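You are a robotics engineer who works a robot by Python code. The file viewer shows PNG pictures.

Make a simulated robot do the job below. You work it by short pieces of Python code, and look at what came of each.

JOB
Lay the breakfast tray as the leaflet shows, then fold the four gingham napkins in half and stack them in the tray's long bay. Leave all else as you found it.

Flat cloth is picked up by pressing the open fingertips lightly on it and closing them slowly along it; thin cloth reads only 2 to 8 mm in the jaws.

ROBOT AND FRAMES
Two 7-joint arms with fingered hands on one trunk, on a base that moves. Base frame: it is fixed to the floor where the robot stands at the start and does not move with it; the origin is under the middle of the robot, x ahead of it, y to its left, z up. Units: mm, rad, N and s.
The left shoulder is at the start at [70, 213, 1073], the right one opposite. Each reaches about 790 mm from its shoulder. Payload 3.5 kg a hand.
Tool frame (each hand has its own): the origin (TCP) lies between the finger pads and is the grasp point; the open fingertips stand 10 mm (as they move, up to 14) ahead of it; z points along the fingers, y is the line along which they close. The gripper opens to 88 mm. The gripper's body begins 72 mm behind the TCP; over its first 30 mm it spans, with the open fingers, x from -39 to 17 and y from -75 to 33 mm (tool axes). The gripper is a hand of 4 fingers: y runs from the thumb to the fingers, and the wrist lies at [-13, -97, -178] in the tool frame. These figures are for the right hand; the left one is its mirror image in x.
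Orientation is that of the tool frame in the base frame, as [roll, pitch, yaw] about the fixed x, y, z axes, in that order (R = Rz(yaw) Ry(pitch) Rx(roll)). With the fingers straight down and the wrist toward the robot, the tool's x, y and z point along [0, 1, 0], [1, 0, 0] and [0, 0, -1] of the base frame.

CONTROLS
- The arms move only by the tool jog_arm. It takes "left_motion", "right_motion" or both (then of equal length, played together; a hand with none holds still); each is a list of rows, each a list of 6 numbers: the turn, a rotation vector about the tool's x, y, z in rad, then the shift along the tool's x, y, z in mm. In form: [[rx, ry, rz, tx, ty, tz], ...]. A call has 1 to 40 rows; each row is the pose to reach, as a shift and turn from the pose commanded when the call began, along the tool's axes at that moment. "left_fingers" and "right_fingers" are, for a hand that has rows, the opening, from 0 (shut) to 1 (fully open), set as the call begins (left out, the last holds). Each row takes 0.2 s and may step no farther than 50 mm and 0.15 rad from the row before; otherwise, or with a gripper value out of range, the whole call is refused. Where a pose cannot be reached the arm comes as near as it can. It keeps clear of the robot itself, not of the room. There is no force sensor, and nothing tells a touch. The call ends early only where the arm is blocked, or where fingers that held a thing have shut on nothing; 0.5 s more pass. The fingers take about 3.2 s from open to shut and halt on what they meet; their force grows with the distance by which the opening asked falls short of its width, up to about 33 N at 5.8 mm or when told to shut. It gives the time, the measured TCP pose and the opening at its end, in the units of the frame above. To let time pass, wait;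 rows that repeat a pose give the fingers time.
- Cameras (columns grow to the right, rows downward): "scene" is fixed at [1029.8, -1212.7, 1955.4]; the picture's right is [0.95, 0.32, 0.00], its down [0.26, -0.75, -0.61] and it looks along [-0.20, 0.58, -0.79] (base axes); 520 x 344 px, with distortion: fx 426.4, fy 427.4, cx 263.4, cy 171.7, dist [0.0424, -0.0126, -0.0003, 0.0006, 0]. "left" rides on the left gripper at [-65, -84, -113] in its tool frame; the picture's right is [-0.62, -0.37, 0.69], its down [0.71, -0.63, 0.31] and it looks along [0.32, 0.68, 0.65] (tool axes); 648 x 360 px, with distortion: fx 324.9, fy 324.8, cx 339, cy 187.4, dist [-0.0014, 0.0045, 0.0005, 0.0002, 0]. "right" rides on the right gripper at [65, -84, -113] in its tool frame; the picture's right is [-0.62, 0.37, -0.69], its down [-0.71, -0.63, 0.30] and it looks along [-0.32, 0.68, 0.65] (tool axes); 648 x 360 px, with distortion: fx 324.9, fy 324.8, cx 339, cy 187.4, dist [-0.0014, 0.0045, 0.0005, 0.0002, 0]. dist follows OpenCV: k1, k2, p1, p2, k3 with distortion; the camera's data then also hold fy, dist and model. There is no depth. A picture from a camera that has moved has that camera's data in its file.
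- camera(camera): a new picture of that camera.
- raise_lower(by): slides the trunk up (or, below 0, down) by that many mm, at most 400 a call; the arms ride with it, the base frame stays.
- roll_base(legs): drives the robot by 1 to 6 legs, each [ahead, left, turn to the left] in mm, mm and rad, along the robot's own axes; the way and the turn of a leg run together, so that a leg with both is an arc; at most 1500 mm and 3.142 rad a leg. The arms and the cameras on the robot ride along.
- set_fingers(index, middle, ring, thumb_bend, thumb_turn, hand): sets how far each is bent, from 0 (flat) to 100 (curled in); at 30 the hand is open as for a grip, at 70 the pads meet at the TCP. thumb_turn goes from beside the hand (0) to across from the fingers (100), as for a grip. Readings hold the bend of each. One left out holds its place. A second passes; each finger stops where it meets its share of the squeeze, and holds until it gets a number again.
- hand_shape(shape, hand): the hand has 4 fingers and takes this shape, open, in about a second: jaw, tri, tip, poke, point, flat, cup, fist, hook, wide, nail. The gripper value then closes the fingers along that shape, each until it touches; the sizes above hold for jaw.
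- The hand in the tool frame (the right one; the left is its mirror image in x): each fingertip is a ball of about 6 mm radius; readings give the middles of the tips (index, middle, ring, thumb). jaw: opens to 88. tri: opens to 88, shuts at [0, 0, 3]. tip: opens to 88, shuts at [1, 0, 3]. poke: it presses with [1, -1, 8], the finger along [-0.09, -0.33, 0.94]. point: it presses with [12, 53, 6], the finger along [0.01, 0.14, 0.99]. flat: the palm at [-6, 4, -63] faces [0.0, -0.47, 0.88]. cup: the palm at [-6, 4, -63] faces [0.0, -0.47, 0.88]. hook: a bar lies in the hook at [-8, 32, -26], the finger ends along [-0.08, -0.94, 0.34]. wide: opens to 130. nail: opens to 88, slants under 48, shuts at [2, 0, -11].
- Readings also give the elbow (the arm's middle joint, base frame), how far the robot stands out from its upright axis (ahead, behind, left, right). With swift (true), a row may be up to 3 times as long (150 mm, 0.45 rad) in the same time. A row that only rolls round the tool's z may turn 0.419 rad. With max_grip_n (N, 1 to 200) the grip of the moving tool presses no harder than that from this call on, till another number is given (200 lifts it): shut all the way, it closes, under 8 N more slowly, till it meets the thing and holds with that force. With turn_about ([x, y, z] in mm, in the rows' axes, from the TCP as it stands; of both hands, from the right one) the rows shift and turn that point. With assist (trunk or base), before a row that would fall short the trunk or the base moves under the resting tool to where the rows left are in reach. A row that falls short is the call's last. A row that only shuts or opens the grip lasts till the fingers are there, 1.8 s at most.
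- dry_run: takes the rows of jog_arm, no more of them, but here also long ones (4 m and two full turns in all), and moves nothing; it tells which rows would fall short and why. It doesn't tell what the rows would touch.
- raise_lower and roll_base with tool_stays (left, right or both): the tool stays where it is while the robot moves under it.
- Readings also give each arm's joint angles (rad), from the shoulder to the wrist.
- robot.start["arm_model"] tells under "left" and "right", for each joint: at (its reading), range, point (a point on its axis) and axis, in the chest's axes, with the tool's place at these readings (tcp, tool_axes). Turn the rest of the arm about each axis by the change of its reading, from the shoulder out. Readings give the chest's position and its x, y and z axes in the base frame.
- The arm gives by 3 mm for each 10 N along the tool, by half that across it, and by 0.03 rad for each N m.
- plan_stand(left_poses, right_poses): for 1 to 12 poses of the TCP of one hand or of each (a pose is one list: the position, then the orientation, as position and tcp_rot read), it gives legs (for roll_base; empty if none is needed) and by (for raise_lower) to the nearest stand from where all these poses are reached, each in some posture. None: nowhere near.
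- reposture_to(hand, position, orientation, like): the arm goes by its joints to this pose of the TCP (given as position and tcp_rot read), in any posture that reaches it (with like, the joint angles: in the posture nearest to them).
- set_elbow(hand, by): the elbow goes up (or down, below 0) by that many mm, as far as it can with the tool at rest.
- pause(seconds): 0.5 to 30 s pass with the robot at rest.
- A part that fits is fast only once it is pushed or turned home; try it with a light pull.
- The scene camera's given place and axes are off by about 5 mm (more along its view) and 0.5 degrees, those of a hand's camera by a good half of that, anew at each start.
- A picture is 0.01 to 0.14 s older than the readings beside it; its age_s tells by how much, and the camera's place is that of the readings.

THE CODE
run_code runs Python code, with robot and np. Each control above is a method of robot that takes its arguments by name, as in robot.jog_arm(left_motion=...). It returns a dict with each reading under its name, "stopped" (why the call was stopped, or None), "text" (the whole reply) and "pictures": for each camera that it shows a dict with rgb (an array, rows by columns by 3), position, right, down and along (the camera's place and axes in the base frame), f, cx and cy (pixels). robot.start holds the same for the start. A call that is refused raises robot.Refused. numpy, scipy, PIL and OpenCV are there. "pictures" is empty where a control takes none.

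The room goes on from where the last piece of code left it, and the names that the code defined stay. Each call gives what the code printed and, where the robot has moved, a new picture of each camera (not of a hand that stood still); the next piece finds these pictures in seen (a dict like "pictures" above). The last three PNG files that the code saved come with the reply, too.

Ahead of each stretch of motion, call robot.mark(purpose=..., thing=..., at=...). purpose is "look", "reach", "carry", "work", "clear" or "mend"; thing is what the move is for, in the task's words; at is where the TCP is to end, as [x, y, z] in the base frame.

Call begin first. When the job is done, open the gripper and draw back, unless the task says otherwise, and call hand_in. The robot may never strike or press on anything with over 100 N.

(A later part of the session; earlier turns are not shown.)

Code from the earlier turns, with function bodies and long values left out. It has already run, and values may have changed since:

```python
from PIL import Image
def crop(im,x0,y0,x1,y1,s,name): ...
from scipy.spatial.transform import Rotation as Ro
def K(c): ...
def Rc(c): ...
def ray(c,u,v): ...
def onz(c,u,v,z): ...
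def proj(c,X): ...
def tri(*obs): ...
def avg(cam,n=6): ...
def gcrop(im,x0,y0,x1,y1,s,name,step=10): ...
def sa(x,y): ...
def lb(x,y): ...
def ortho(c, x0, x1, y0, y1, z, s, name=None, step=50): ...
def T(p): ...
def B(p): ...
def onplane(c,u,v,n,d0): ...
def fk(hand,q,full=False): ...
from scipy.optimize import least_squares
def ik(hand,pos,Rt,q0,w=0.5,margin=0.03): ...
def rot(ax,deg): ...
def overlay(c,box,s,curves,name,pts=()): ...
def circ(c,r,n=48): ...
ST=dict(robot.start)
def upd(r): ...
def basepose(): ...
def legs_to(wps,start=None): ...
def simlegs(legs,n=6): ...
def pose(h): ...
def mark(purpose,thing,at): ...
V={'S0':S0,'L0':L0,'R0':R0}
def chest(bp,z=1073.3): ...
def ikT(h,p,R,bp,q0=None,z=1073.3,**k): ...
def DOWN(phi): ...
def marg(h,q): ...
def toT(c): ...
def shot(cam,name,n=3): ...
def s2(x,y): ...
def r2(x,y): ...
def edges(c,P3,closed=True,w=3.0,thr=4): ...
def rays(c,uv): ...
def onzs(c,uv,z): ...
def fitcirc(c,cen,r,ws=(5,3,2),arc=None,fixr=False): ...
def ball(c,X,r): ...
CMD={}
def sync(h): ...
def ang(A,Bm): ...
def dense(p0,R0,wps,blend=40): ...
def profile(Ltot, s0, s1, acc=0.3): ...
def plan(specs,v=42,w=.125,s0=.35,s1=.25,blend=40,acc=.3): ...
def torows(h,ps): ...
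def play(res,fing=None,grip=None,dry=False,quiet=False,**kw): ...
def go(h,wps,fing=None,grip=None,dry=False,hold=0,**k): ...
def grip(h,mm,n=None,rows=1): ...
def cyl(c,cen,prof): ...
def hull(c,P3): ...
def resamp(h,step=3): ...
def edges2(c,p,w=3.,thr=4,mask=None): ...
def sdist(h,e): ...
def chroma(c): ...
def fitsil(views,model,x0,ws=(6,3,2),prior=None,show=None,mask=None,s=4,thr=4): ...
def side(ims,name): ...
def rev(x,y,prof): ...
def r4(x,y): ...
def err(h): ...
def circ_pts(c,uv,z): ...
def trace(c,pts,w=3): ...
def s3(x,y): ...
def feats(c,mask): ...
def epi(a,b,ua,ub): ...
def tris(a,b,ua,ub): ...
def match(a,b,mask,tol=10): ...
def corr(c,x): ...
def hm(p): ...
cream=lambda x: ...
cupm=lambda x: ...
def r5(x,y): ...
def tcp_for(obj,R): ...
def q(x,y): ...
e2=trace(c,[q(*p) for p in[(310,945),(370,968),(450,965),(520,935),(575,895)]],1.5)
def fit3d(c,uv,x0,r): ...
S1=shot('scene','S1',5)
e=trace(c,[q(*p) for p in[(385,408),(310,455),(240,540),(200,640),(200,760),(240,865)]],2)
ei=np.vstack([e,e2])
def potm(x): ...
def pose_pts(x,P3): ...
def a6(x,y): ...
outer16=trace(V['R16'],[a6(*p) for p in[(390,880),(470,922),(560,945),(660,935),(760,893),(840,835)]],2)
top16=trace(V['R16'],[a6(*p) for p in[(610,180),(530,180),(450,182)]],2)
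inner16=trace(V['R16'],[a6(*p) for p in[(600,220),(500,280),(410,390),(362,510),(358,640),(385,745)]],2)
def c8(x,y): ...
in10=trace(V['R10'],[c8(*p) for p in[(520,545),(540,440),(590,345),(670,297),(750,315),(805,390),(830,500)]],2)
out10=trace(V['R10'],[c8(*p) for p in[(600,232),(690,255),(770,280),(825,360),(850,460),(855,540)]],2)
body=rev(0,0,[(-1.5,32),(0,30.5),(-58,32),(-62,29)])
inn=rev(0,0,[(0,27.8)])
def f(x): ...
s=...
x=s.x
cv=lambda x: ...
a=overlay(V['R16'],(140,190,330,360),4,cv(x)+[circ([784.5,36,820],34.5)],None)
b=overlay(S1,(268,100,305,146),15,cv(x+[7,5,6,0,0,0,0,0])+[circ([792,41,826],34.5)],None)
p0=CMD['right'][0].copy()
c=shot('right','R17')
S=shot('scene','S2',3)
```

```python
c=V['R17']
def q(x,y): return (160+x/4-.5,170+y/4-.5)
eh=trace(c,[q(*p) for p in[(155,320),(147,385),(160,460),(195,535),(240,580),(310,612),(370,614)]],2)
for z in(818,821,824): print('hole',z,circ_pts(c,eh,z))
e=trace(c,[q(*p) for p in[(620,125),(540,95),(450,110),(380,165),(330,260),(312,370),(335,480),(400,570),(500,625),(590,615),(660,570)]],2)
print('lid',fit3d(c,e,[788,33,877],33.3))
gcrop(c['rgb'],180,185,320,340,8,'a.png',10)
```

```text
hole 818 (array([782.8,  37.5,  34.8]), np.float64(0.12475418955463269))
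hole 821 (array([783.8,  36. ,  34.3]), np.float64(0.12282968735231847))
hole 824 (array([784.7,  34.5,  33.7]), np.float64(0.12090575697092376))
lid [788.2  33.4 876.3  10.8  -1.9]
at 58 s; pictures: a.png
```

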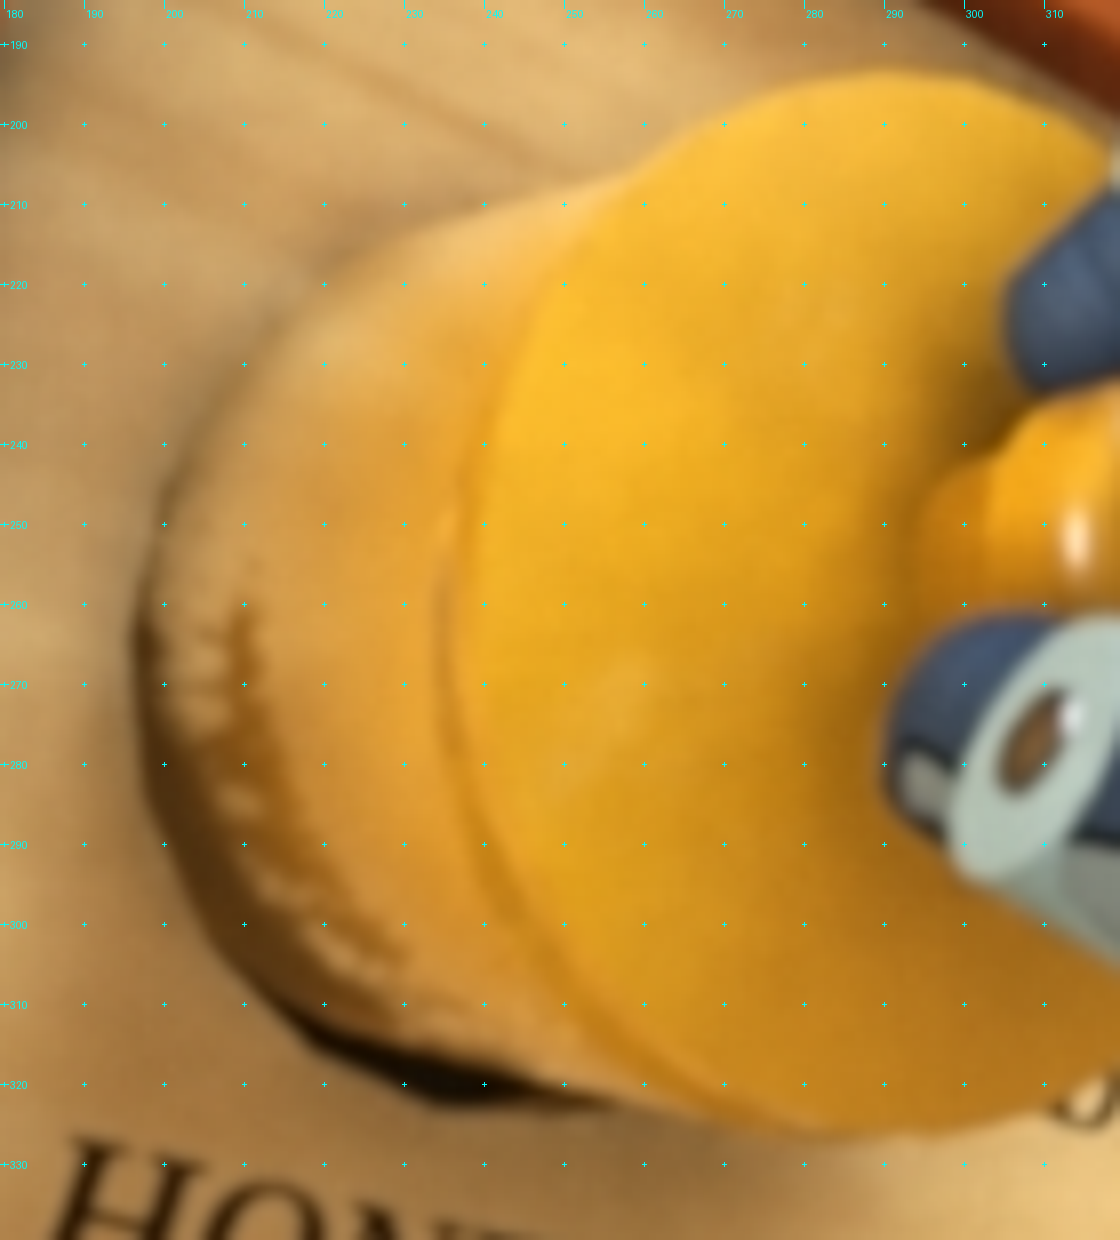

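```python
p0=CMD['right'][0].copy()
go('right',[p0+[-1,1,-4],p0+[-4,2.5,-11.5]],v=4,blend=2)
c=shot('right','R18');S=shot('scene','S2',3)
side([Image.fromarray(c['rgb'][170:360,160:380]).resize((880,760),Image.BICUBIC),Image.fromarray(S['rgb'][100:150,265:310]).resize((675,750),Image.BICUBIC)],'a.png')
e=edges2(c,e,4);e=e[[not hm(p) for p in e]];print('lid',fit3d(c,e,[788,33,867],33.3))
```

```text
right t=59.2 at [784.1  33.6 892.8] err [ 3.1 -0.4  4.3] rot err mrad [-4.   0.8 -1.7] open 14.1
lid [ 845.3  -24.6 1017.5 -138.7  -15.7]
at 59 s; pictures: scene, right, a.png
```

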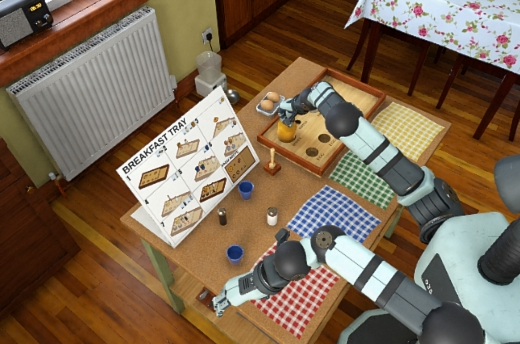

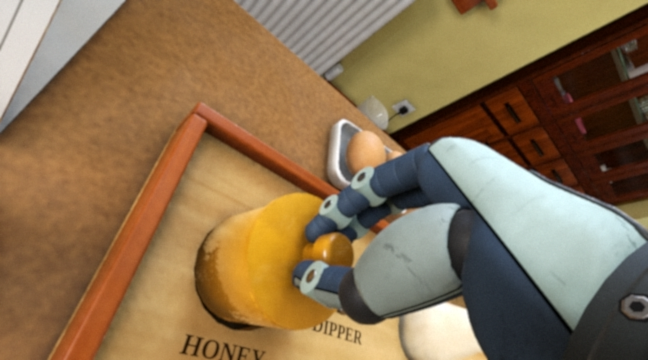

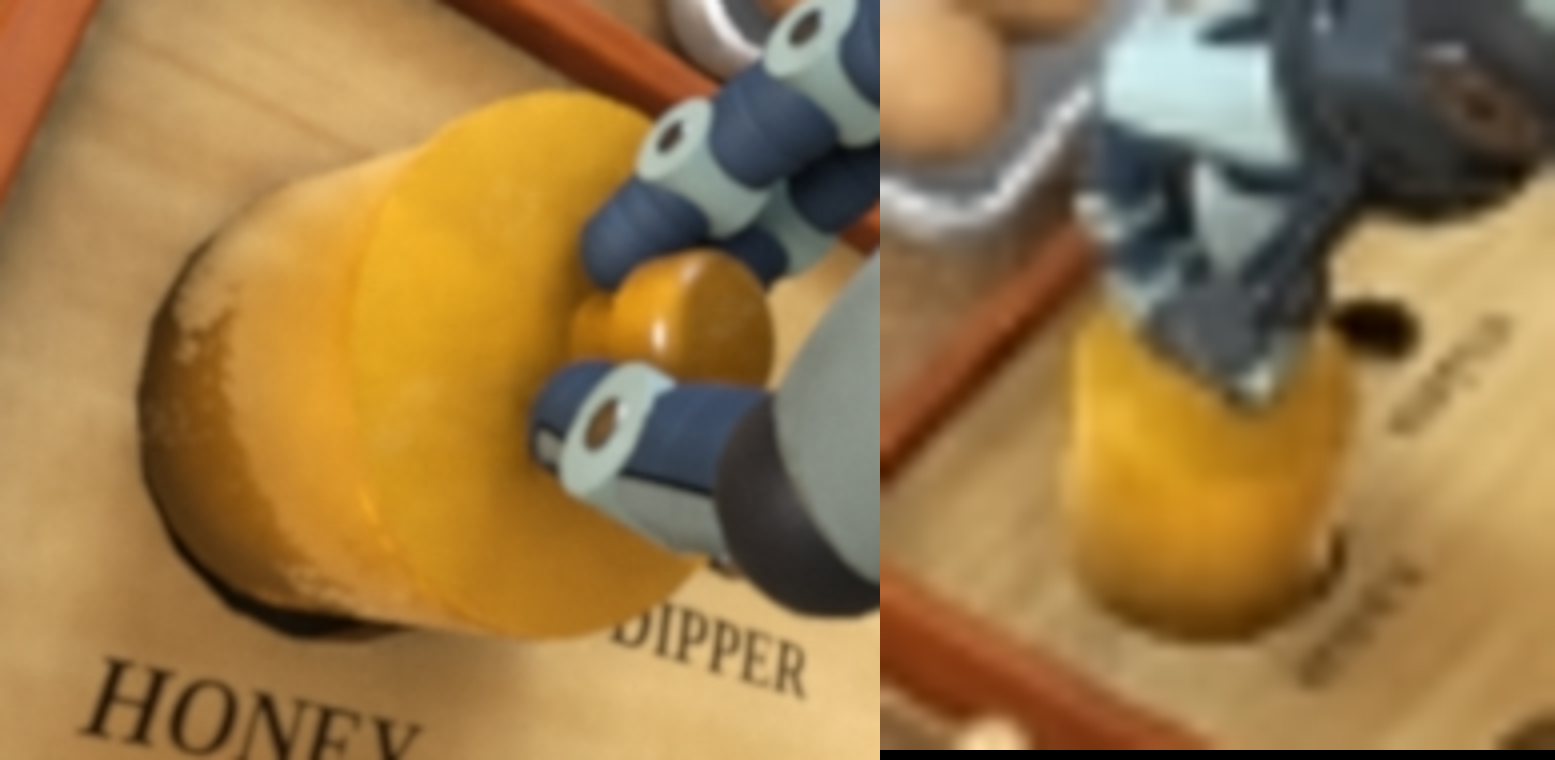

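```python
c=V['R18']
e=trace(c,[q(*p) for p in[(650,120),(570,90),(480,105),(410,165),(362,260),(350,370),(372,490),(430,590),(530,638),(620,625),(695,570)]],2)
print('lid',fit3d(c,e,[788,33,877],33.3))
eh=trace(c,[q(*p) for p in[(205,243),(165,300),(138,390),(148,475),(185,555),(240,610),(305,638),(390,634)]],2)
for z in(818,821,824): print('hole',z,circ_pts(c,eh,z))
gcrop(c['rgb'],180,185,330,340,8,'a.png',10)
gcrop(V['R8']['rgb'],200,175,350,330,8,'b.png',10)
```

```text
lid [786.3  35.4 877.6   9.8   9.3]
hole 818 (array([782.7,  37.8,  35.1]), np.float64(0.11129033883337058))
hole 821 (array([783.6,  36.3,  34.6]), np.float64(0.10950896447740632))
hole 824 (array([784.5,  34.8,  34. ]), np.float64(0.10772854929553688))
at 59 s; pictures: a.png, b.png
```

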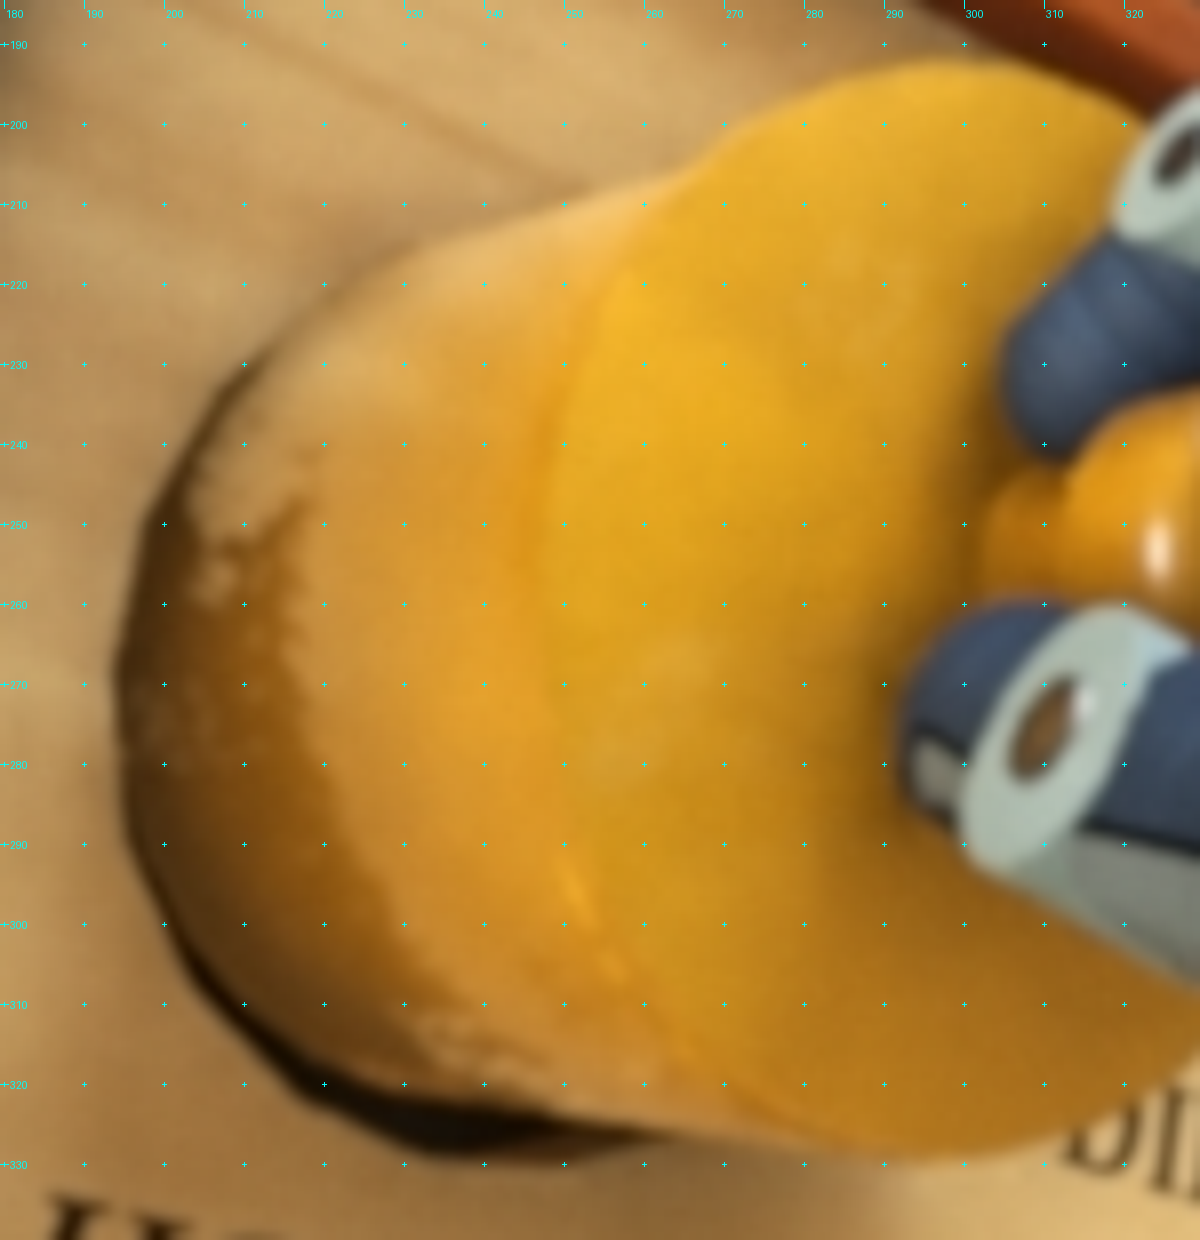

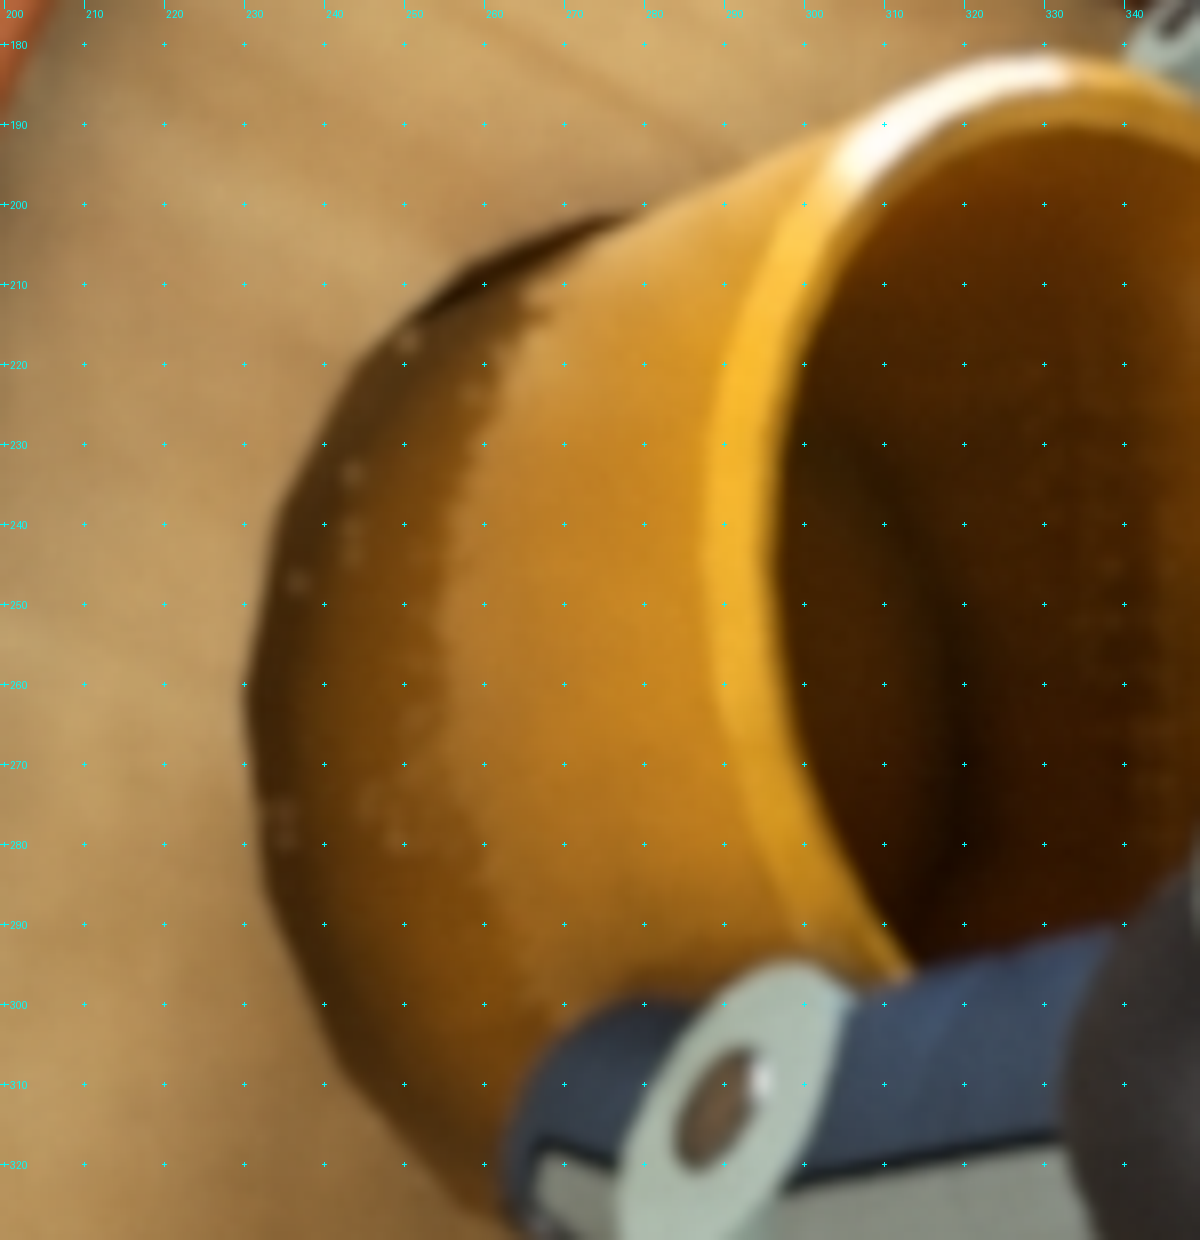

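```python
p0=CMD['right'][0].copy()
go('right',[p0+[0,0,8]],v=8,fing=88)
print(ST['right_fingertips'])
c=shot('right','R19');S=shot('scene','S2',3)
gcrop(c['rgb'],180,185,350,340,7,'a.png',10)
```

```text
right t=60.3 at [783.2  33.2 894.4] err [ 2.2 -0.8 -2.1] rot err mrad [-10.2  -7.6  -1.7] open 26.2
[[6.1, 16.1, 3.2], [-7.2, 19.3, 3.4], [-21.7, -4.5, -53.4], [-1.1, -22.7, 1.4]]
at 61 s; pictures: scene, right, a.png
```

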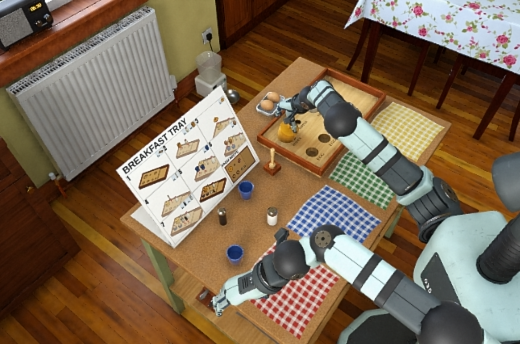

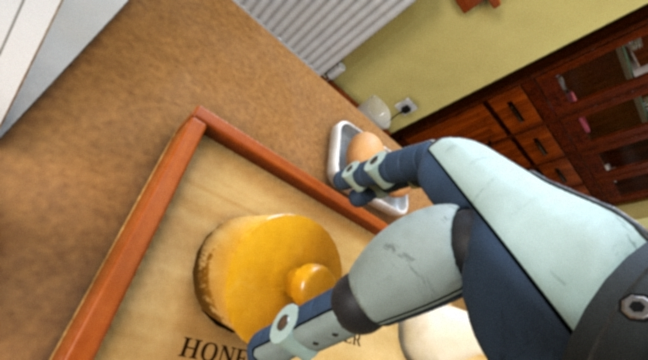

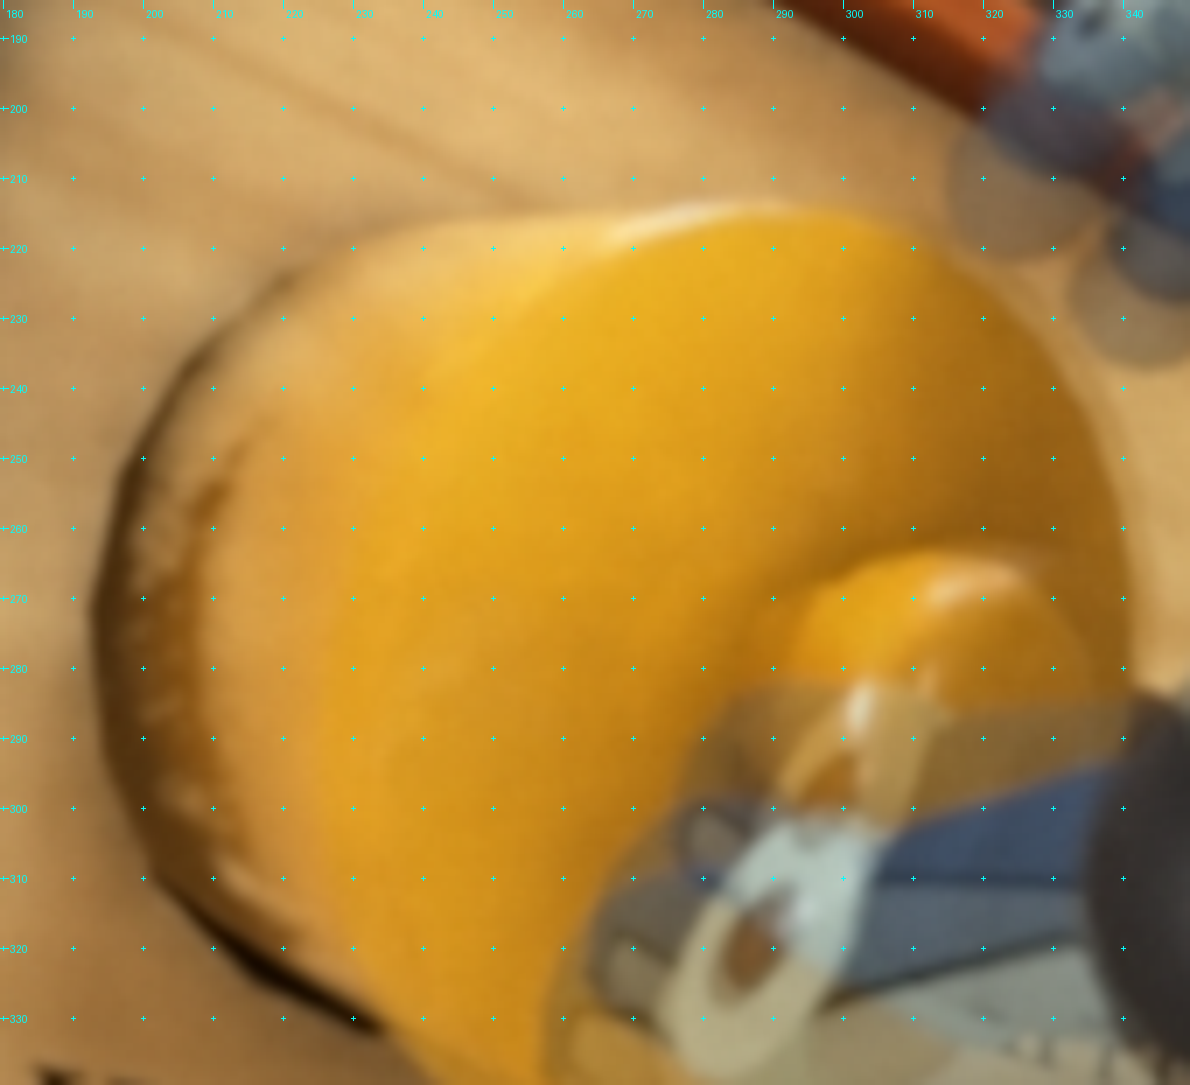

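```python
c=shot('right','R19');S=shot('scene','S2',3)
def q7(x,y): return (180+x/7-.5,185+y/7-.5)
e=trace(c,[q7(*p) for p in[(640,222),(760,203),(880,228),(990,295),(1070,400),(1120,520),(1133,640)]],2)
e_b=trace(c,[q7(*p) for p in[(395,1035),(430,1075),(470,1110)]],3)
side_top=trace(c,[q7(*p) for p in[(440,222),(520,214),(600,211)]],2)
lidr=rev(0,0,[(2,33.3),(3.5,33.3)])
def f(x):
    return np.r_[sdist(hull(c,pose_pts(x,lidr)),np.vstack([e,e_b])),sdist(hull(c,pose_pts(x,body)),side_top),(x[2]-871)*.3]
s=least_squares(f,[796,31,871,15,0],loss='soft_l1',jac=lambda x:np.stack([(f(x+d)-f(x-d))/.1 for d in np.eye(len(x))*.05],1));x=s.x;print(x,np.median(abs(s.fun)))
cv=lambda x:[pose_pts(x,circ([0,0,z],r)) for z,r in[(3,33.3),(28,10),(-58,32),(-62,29)]]
a=overlay(c,(180,185,370,360),5,cv(x)+[circ([783.5,36.4,820],34.5)],None)
b=overlay(S,(268,100,305,146),15,cv(x+[8,5,6,0,0])+[circ([792,41,826],34.5)],None)
side([a,b],'a.png');print(pose_pts(x,np.array([[0,0,-62.],[30,0,-62],[-30,0,-62],[0,0,-20],[0,0,30]])))
```

```text
[793.6  35.8 864.1  17.4  -2.3] 0.25650721735035
[[775.1  38.2 805. ]
 [803.7  38.4 796. ]
 [746.4  38.  814. ]
 [787.6  36.6 845.1]
 [802.6  34.6 892.7]]
at 61 s; pictures: a.png
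```

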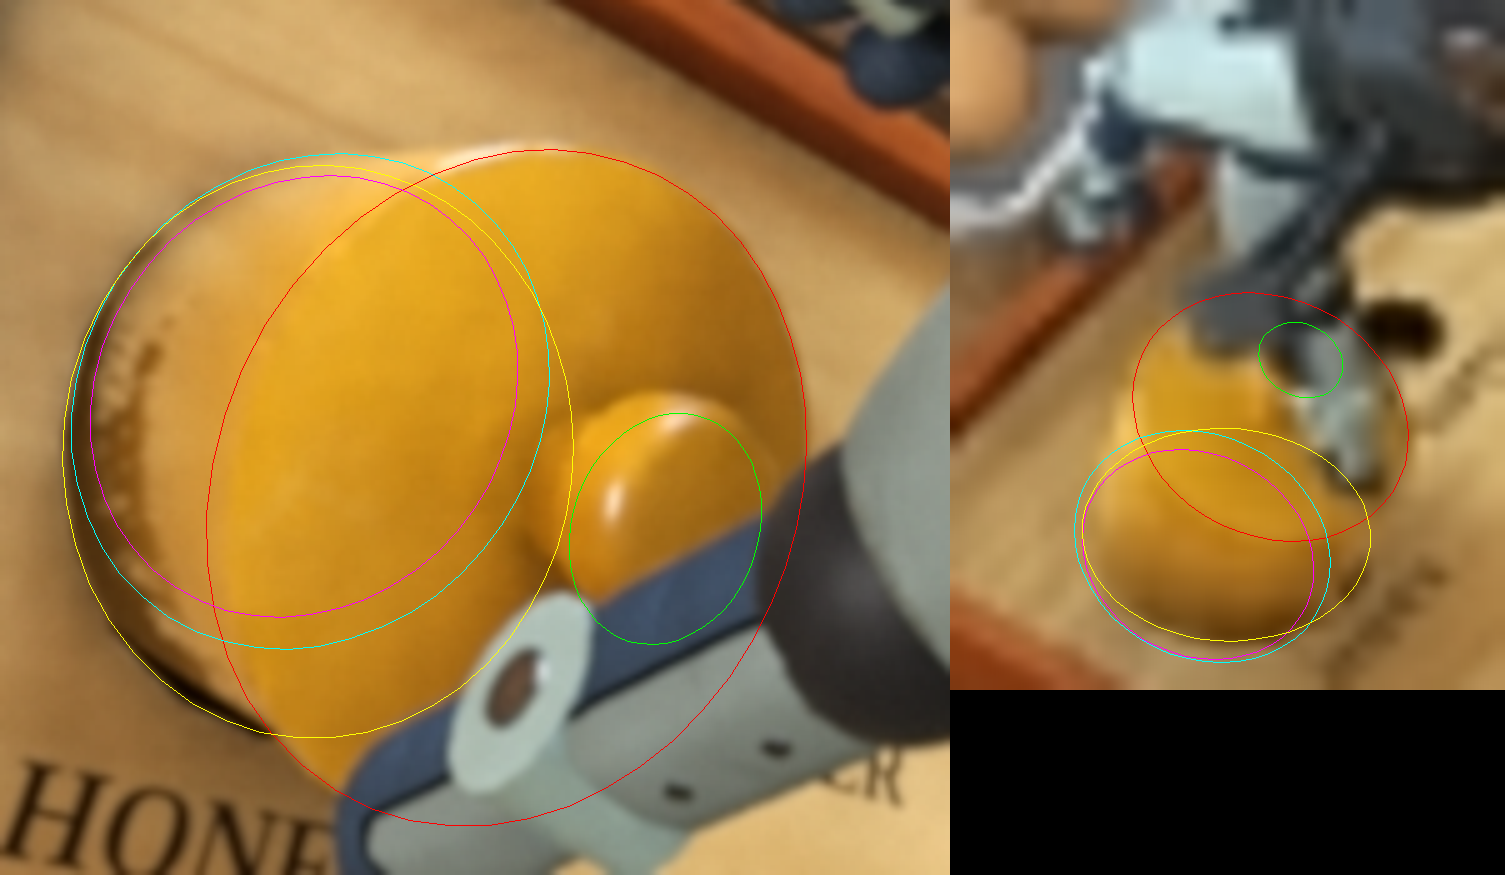

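```python
mark('mend','honey pot (reseat in its hole)',[790,34,853])
Rt=rot('y',14)@DOWN(160);axp=-Rt[:,2]
t=tcp_for([790.6,34.8,853.5],Rt)-1.0*Rt[:,0]-err('right')
go('right',[(t+axp*30,rot('y',9)@DOWN(160)),(t,Rt)],v=14,w=.08,blend=10)
c=shot('right','R20',2)
grip('right',40,14)
print(ST['right_fingertips'])
c2=shot('right','R21',2)
side([Image.fromarray(x['rgb'][140:360,190:420]).resize((690,660),Image.BICUBIC) for x in(c,c2)],'a.png')
```

```text
right t=62.9 at [789.6  35.9 854. ] err [ 2.2 -0.8 -1.9] rot err mrad [-4.5 -6.4  0.3] open 82.9
right t=64.4 at [790.1  36.4 853.7] err [ 2.7 -0.3 -2.2] rot err mrad [ -5.9 -10.1  -2.3] open 55.8
[[7.6, 35.9, 2.7], [-6.6, 36.0, 3.1], [-21.1, -6.0, -50.6], [-1.1, -33.9, 2.2]]
at 64 s; pictures: scene, right, a.png
```

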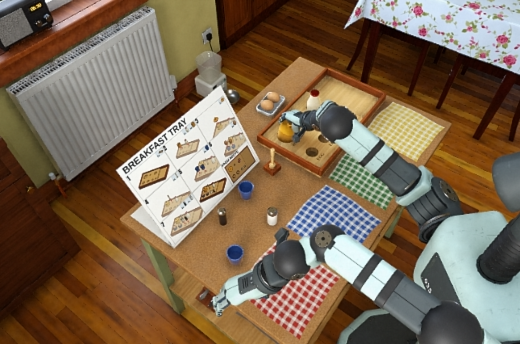

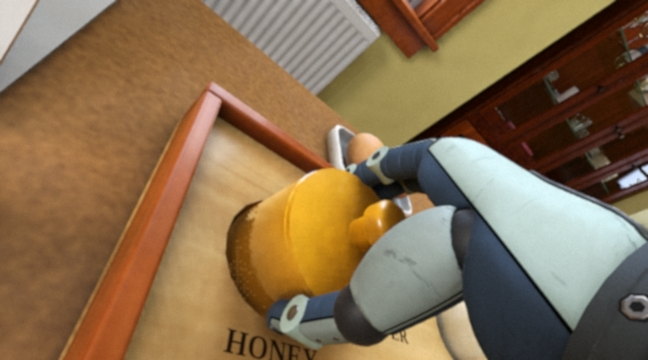

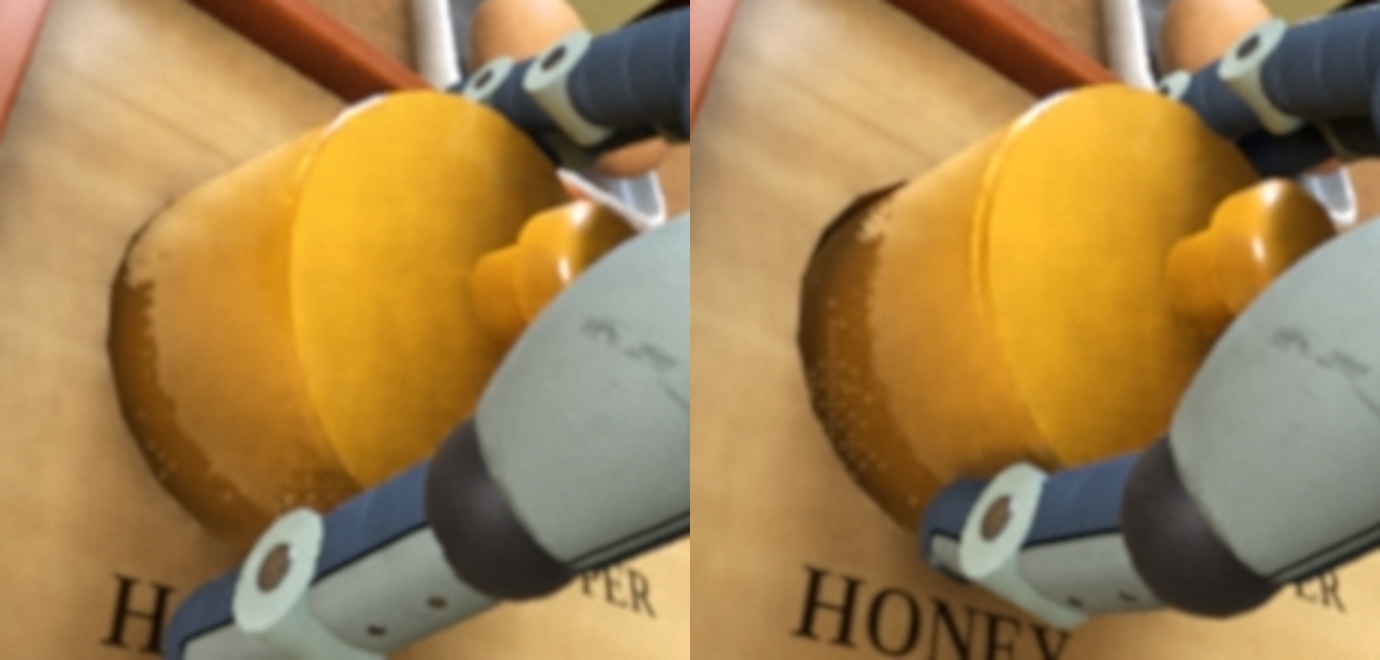

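```python
c=V['R21']
def q(x,y): return (190+(x-690)/3-.5,140+y/3-.5)
el=trace(c,[q(*p) for p in[(1240,160),(1185,108),(1120,86),(1060,100)]],2)
el2=trace(c,[q(*p) for p in[(1010,150),(990,220),(990,300),(1005,380),(1035,440)]],2)
st=trace(c,[q(*p) for p in[(905,183),(950,155),(1000,128)]],2)
eh=trace(c,[q(*p) for p in[(895,183),(845,210),(812,255),(797,335),(808,400),(840,460),(880,505),(915,533)]],2)
for z in(818,821): print('hole',z,circ_pts(c,eh,z))
print('lid',fit3d(c,np.vstack([el,el2]),[793,36,874],33.3))
def f(x):
    return np.r_[sdist(hull(c,pose_pts(x,lidr)),np.vstack([el,el2])),sdist(hull(c,pose_pts(x,body)),st)]
s=least_squares(f,[794,36,871,12,0],loss='soft_l1',jac=lambda x:np.stack([(f(x+d)-f(x-d))/.1 for d in np.eye(len(x))*.05],1));x=s.x;print(x,np.median(abs(s.fun)))
overlay(c,(200,150,420,360),5,cv(x)+[circ([783.5,36.4,820],34.5)],'a.png');print(pose_pts(x,np.array([[0,0,-62.],[30,0,-62],[-30,0,-62],[0,0,-20]])))
```

```text
hole 818 (array([779.5,  40.5,  36.1]), np.float64(0.07656311180448228))
hole 821 (array([781.6,  38.4,  35.3]), np.float64(0.07509551834024109))
lid [817.2  22.  890.8   3.9   4.1]
[791.2  38.1 865.6  11.6   3.1] 0.6810257843516236
[[778.7  34.8 804.9]
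 [808.1  34.6 798.9]
 [749.3  34.9 811. ]
 [787.1  37.  846. ]]
at 64 s; pictures: a.png
```

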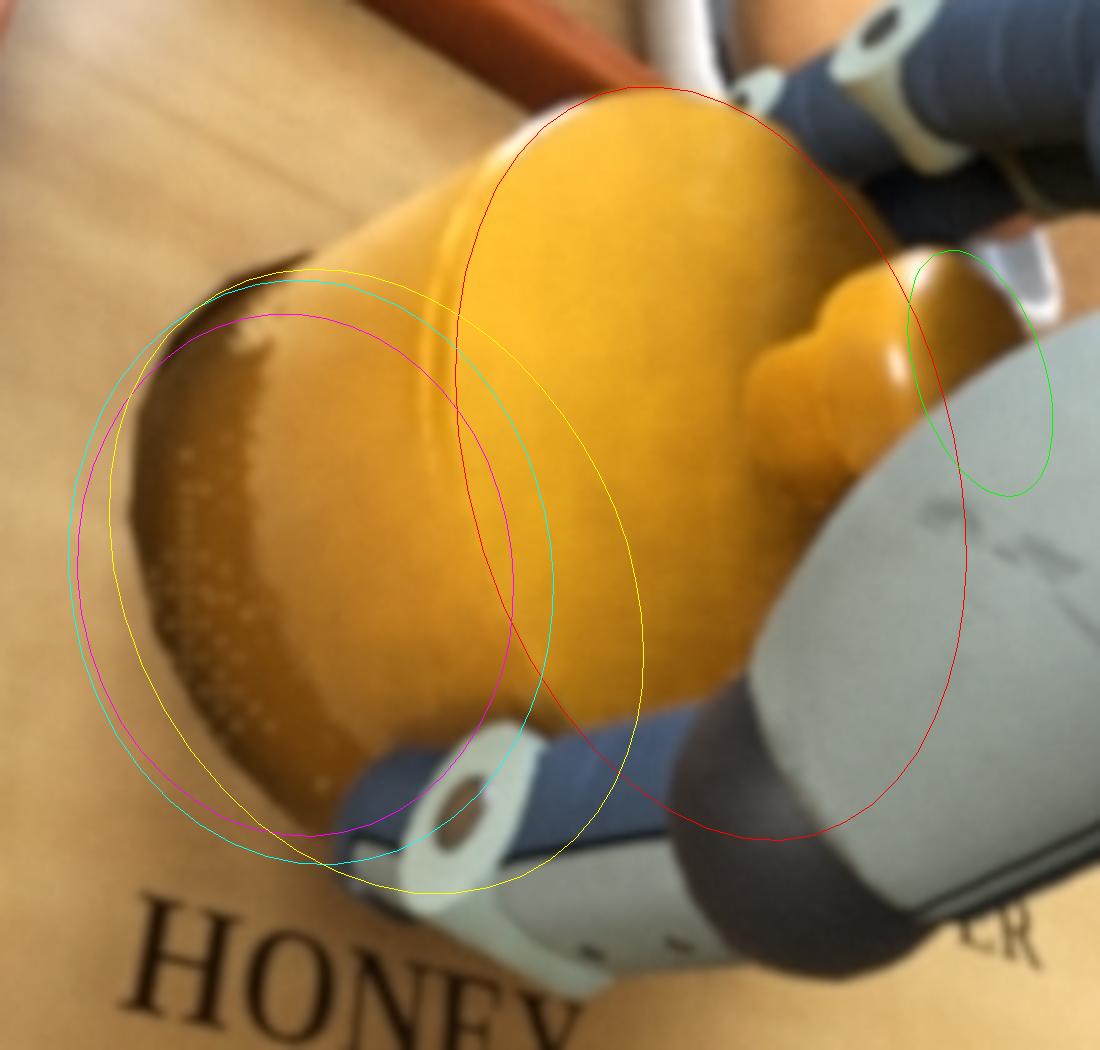

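```python
Rt=rot('y',4)@DOWN(160)
t=tcp_for([782.8,37.5,850.5],Rt)-0.8*Rt[:,0]-np.array([2.2,-.8,-1.9])
p0=CMD['right'][0].copy()
go('right',[((p0+t)/2+[0,0,1.5],rot('y',9)@DOWN(160)),(t,Rt)],v=5,w=.05,blend=3)
c=shot('right','R22',2)
mark('clear','honey pot',[783,37,920])
grip('right',84)
c2=shot('right','R23',2)
side([Image.fromarray(x['rgb'][140:360,190:420]).resize((690,660),Image.BICUBIC) for x in(c,c2)],'a.png')
```

```text
right t=66.0 at [783.5  38.1 852.1] err [ 4.1 -1.2 -0.4] rot err mrad [-10.1  -7.    1.8] open 55.4
right t=67.8 at [781.5  38.7 851. ] err [ 2.1 -0.5 -1.5] rot err mrad [-8.4 -2.3 -0.4] open 81.3
at 68 s; pictures: scene, right, a.png
```

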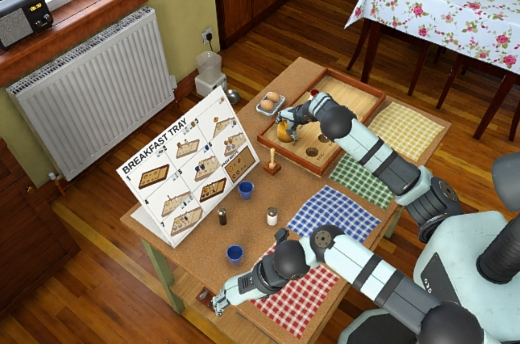

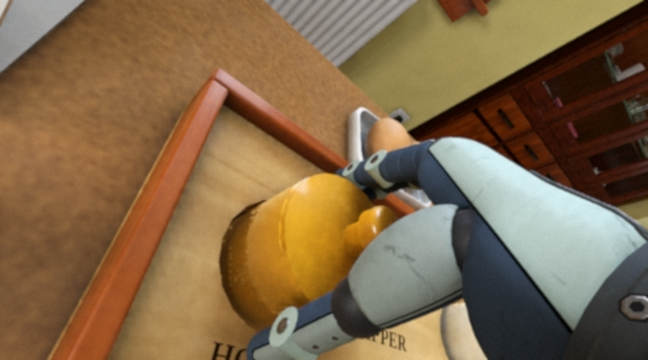

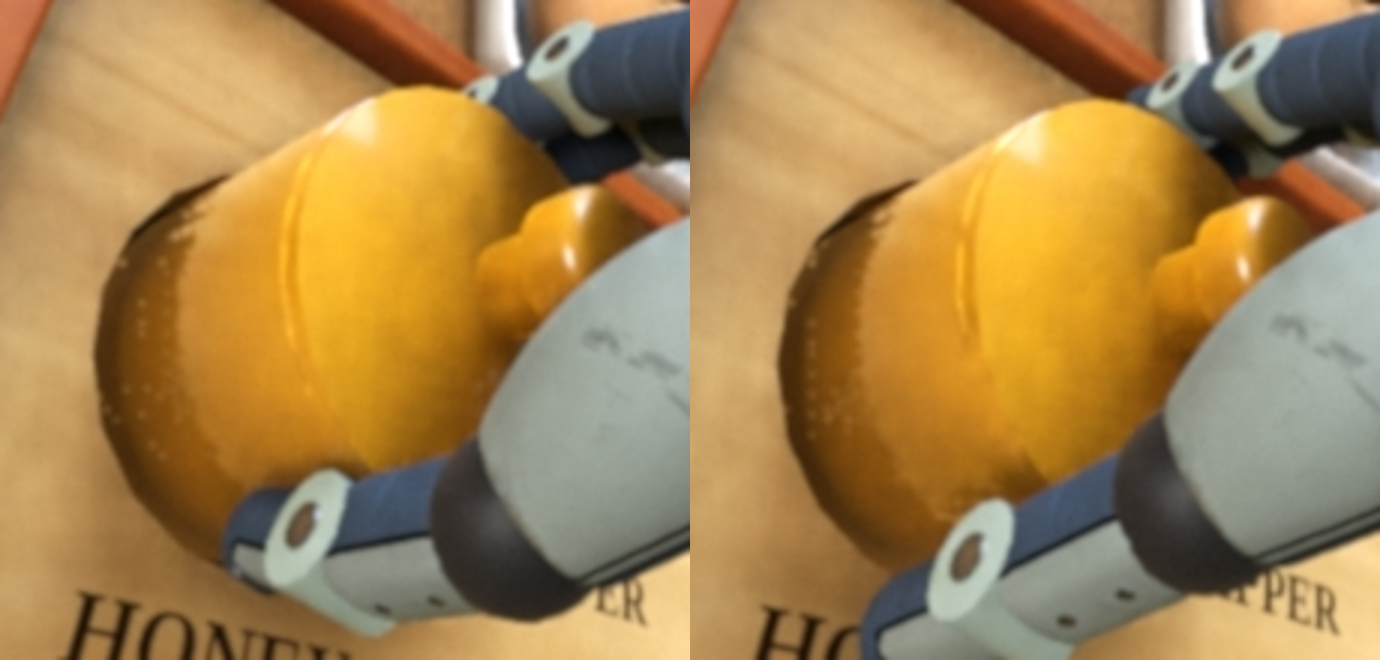

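```python
def r5_(x,y): return (100+x/3-.5,60+y/3-.5)
print('top',tri((V['R3'],*r2(915,874)),(V['R4'],*r4(938,383)),(V['R5'],*r5_(1092,84))))
print('head',tri((V['R4'],*r4(750,488)),(V['R5'],*r5_(803,240))))
mark('reach','honey dipper',[823,-100,888])
wp=[(CMD['right'][0]+[4,0,90]),((821,-100,965),DOWN(170)),(821,-100,932)]
go('right',wp,blend=[25,30])
c=shot('right','R24');S=shot('scene','S2',3)
gcrop(c['rgb'],140,150,400,360,5,'a.png',20)
gcrop(S['rgb'],255,80,335,160,10,'b.png',10)
```

```text
top (array([824.4, -99.8, 898.4]), [1.4527814132907948, 0.8295359429453931, 1.1639453623239804])
head (array([823.9, -99. , 820.7]), [0.7499921391637437, 0.7499921391638777])
right t=70.1 at [ 823.5 -100.   932. ] err [ 2.5 -0.   0. ] rot err mrad [-11.3  -6.7  -2.2] open 81.3
at 70 s; pictures: scene, right, a.png, b.png
```

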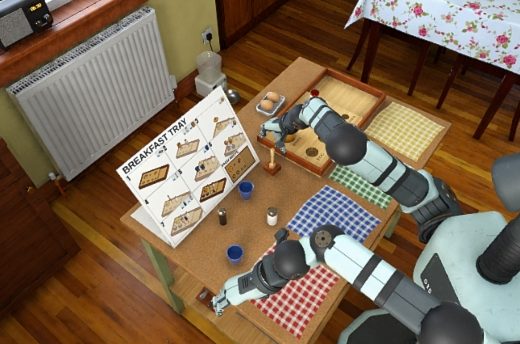

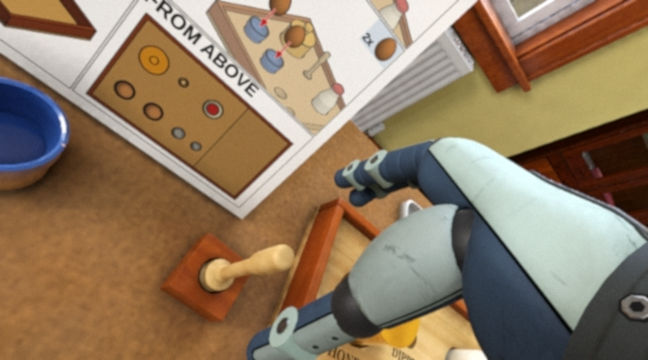

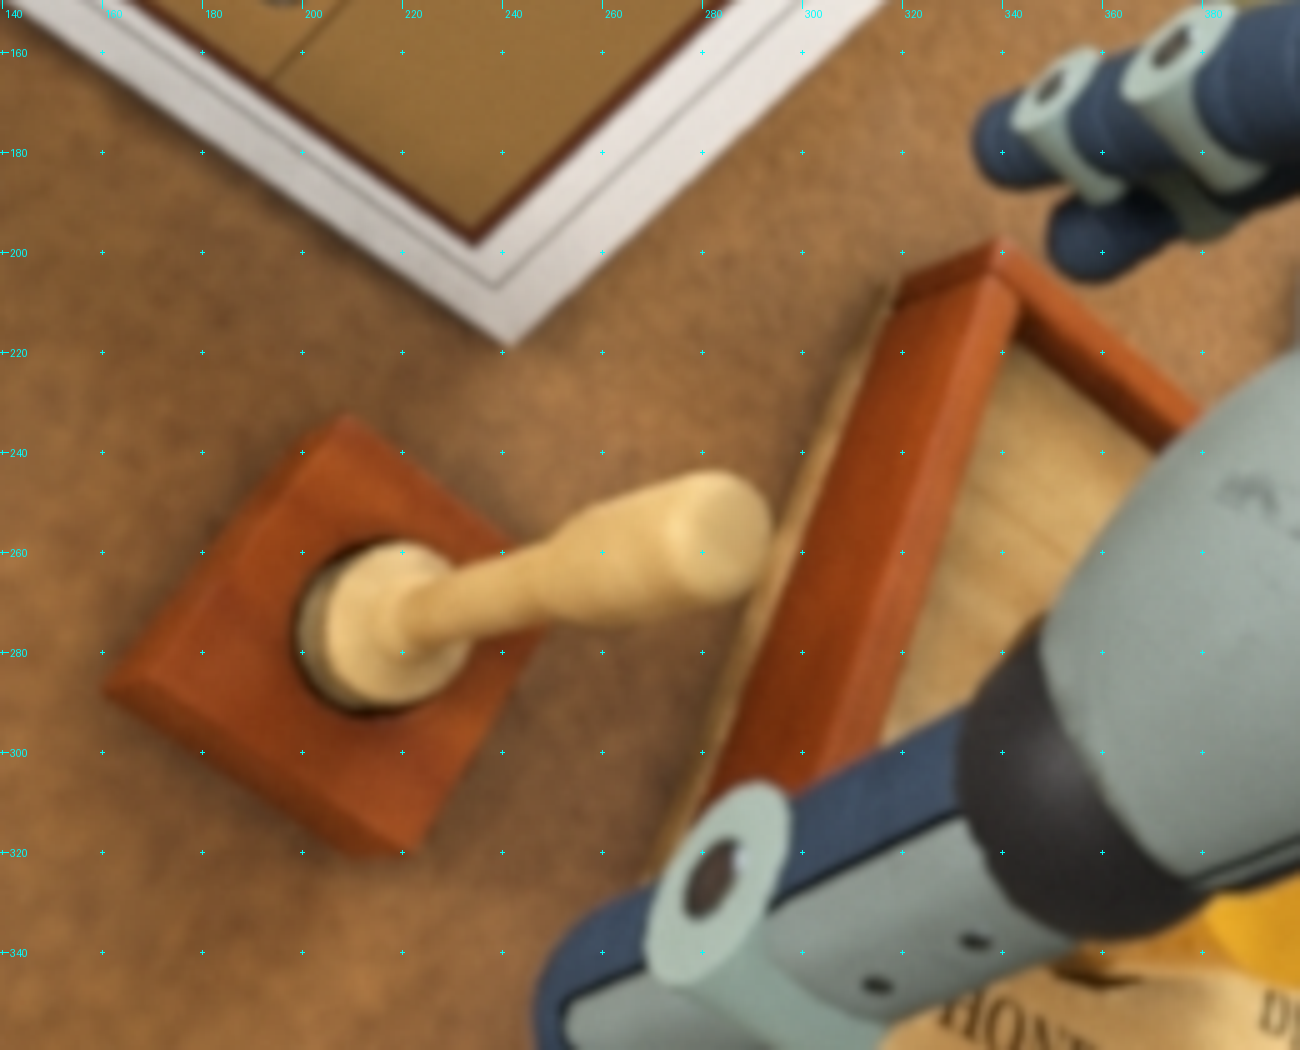

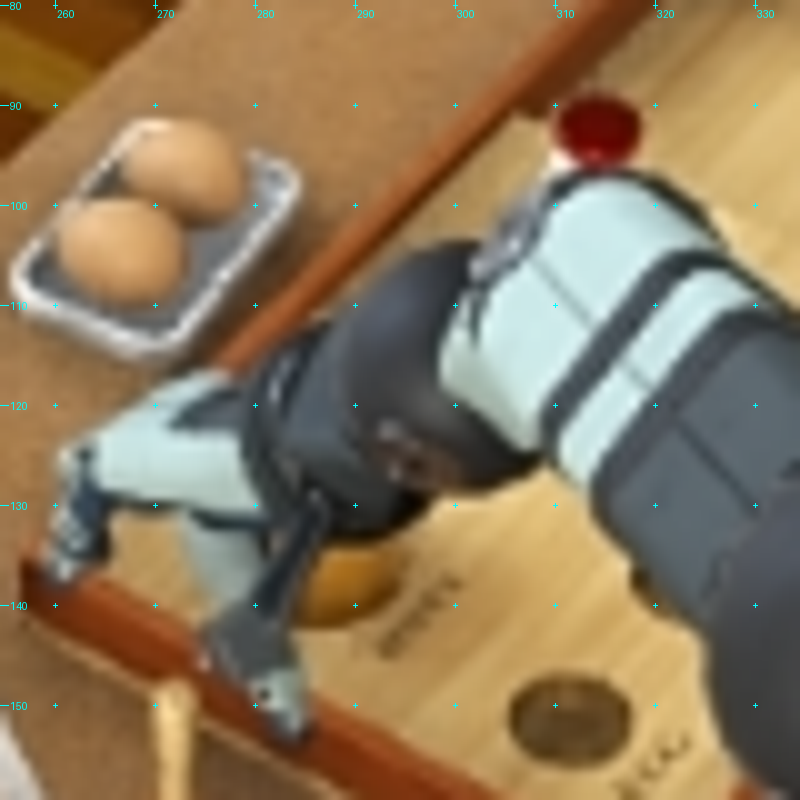

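```python
c=V['R24']
def q(x,y): return (140+x/5-.5,150+y/5-.5)
print([onz(c,*q(720,531),z) for z in(895,898,901)],[onz(c,*q(400,625),z) for z in(818,821,824)])
print(tri((c,*q(720,531)),(V['R5'],*r5_(1092,84))),tri((c,*q(720,531)),(V['R4'],*r4(938,383))))
e=trace(c,[q(*p) for p in[(460,575),(420,544),(365,555),(330,600),(332,660),(375,705),(430,700),(465,655)]],2);print('head',circ_pts(c,e,821))
o=onz(c,*q(720,531),898)
t=tcp_for([o[0],o[1],887],DOWN(170))-err('right')
go('right',[t+[0,0,25],t],v=12,blend=10,fing=30)
grip('right',0,8)
print(ST['right_fingertips'],ST['right_bend'])
c=shot('right','R25')
gcrop(c['rgb'],160,150,400,360,4,'a.png',20)
```

```text
[array([820.8, -98.5, 895. ]), array([ 822.2, -100. ,  898. ]), array([ 823.7, -101.6,  901. ])] [array([821.9, -99.6, 818. ]), array([ 822.8, -100.7,  821. ]), array([ 823.8, -101.7,  824. ])]
(array([822.6, -98.5, 897.3]), [1.2951774404495087, 1.2951774404495777]) (array([820.9, -97.9, 894.8]), [0.46642980655555055, 0.4664298065554261])
head (array([ 822.4, -100.7,   10.7]), np.float64(0.1213645855970773))
right t=71.9 at [ 820.2 -101.   886.6] err [ 1.9 -1.  -0.4] rot err mrad [-13.3  -6.4  -4.2] open 30.4
right t=73.6 at [ 820.4 -100.9  886.7] err [ 2.1 -0.8 -0.3] rot err mrad [-11.4  -6.7  -4.2] open 5.8
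[[7.2, 7.3, 4.2], [-7.2, 8.6, 3.3], [-20.9, -5.7, -49.8], [-0.1, -12.2, 1.9]] [69.0, 67.0, 98.0, 66.0, 100.0]
at 74 s; pictures: scene, right, a.png
```

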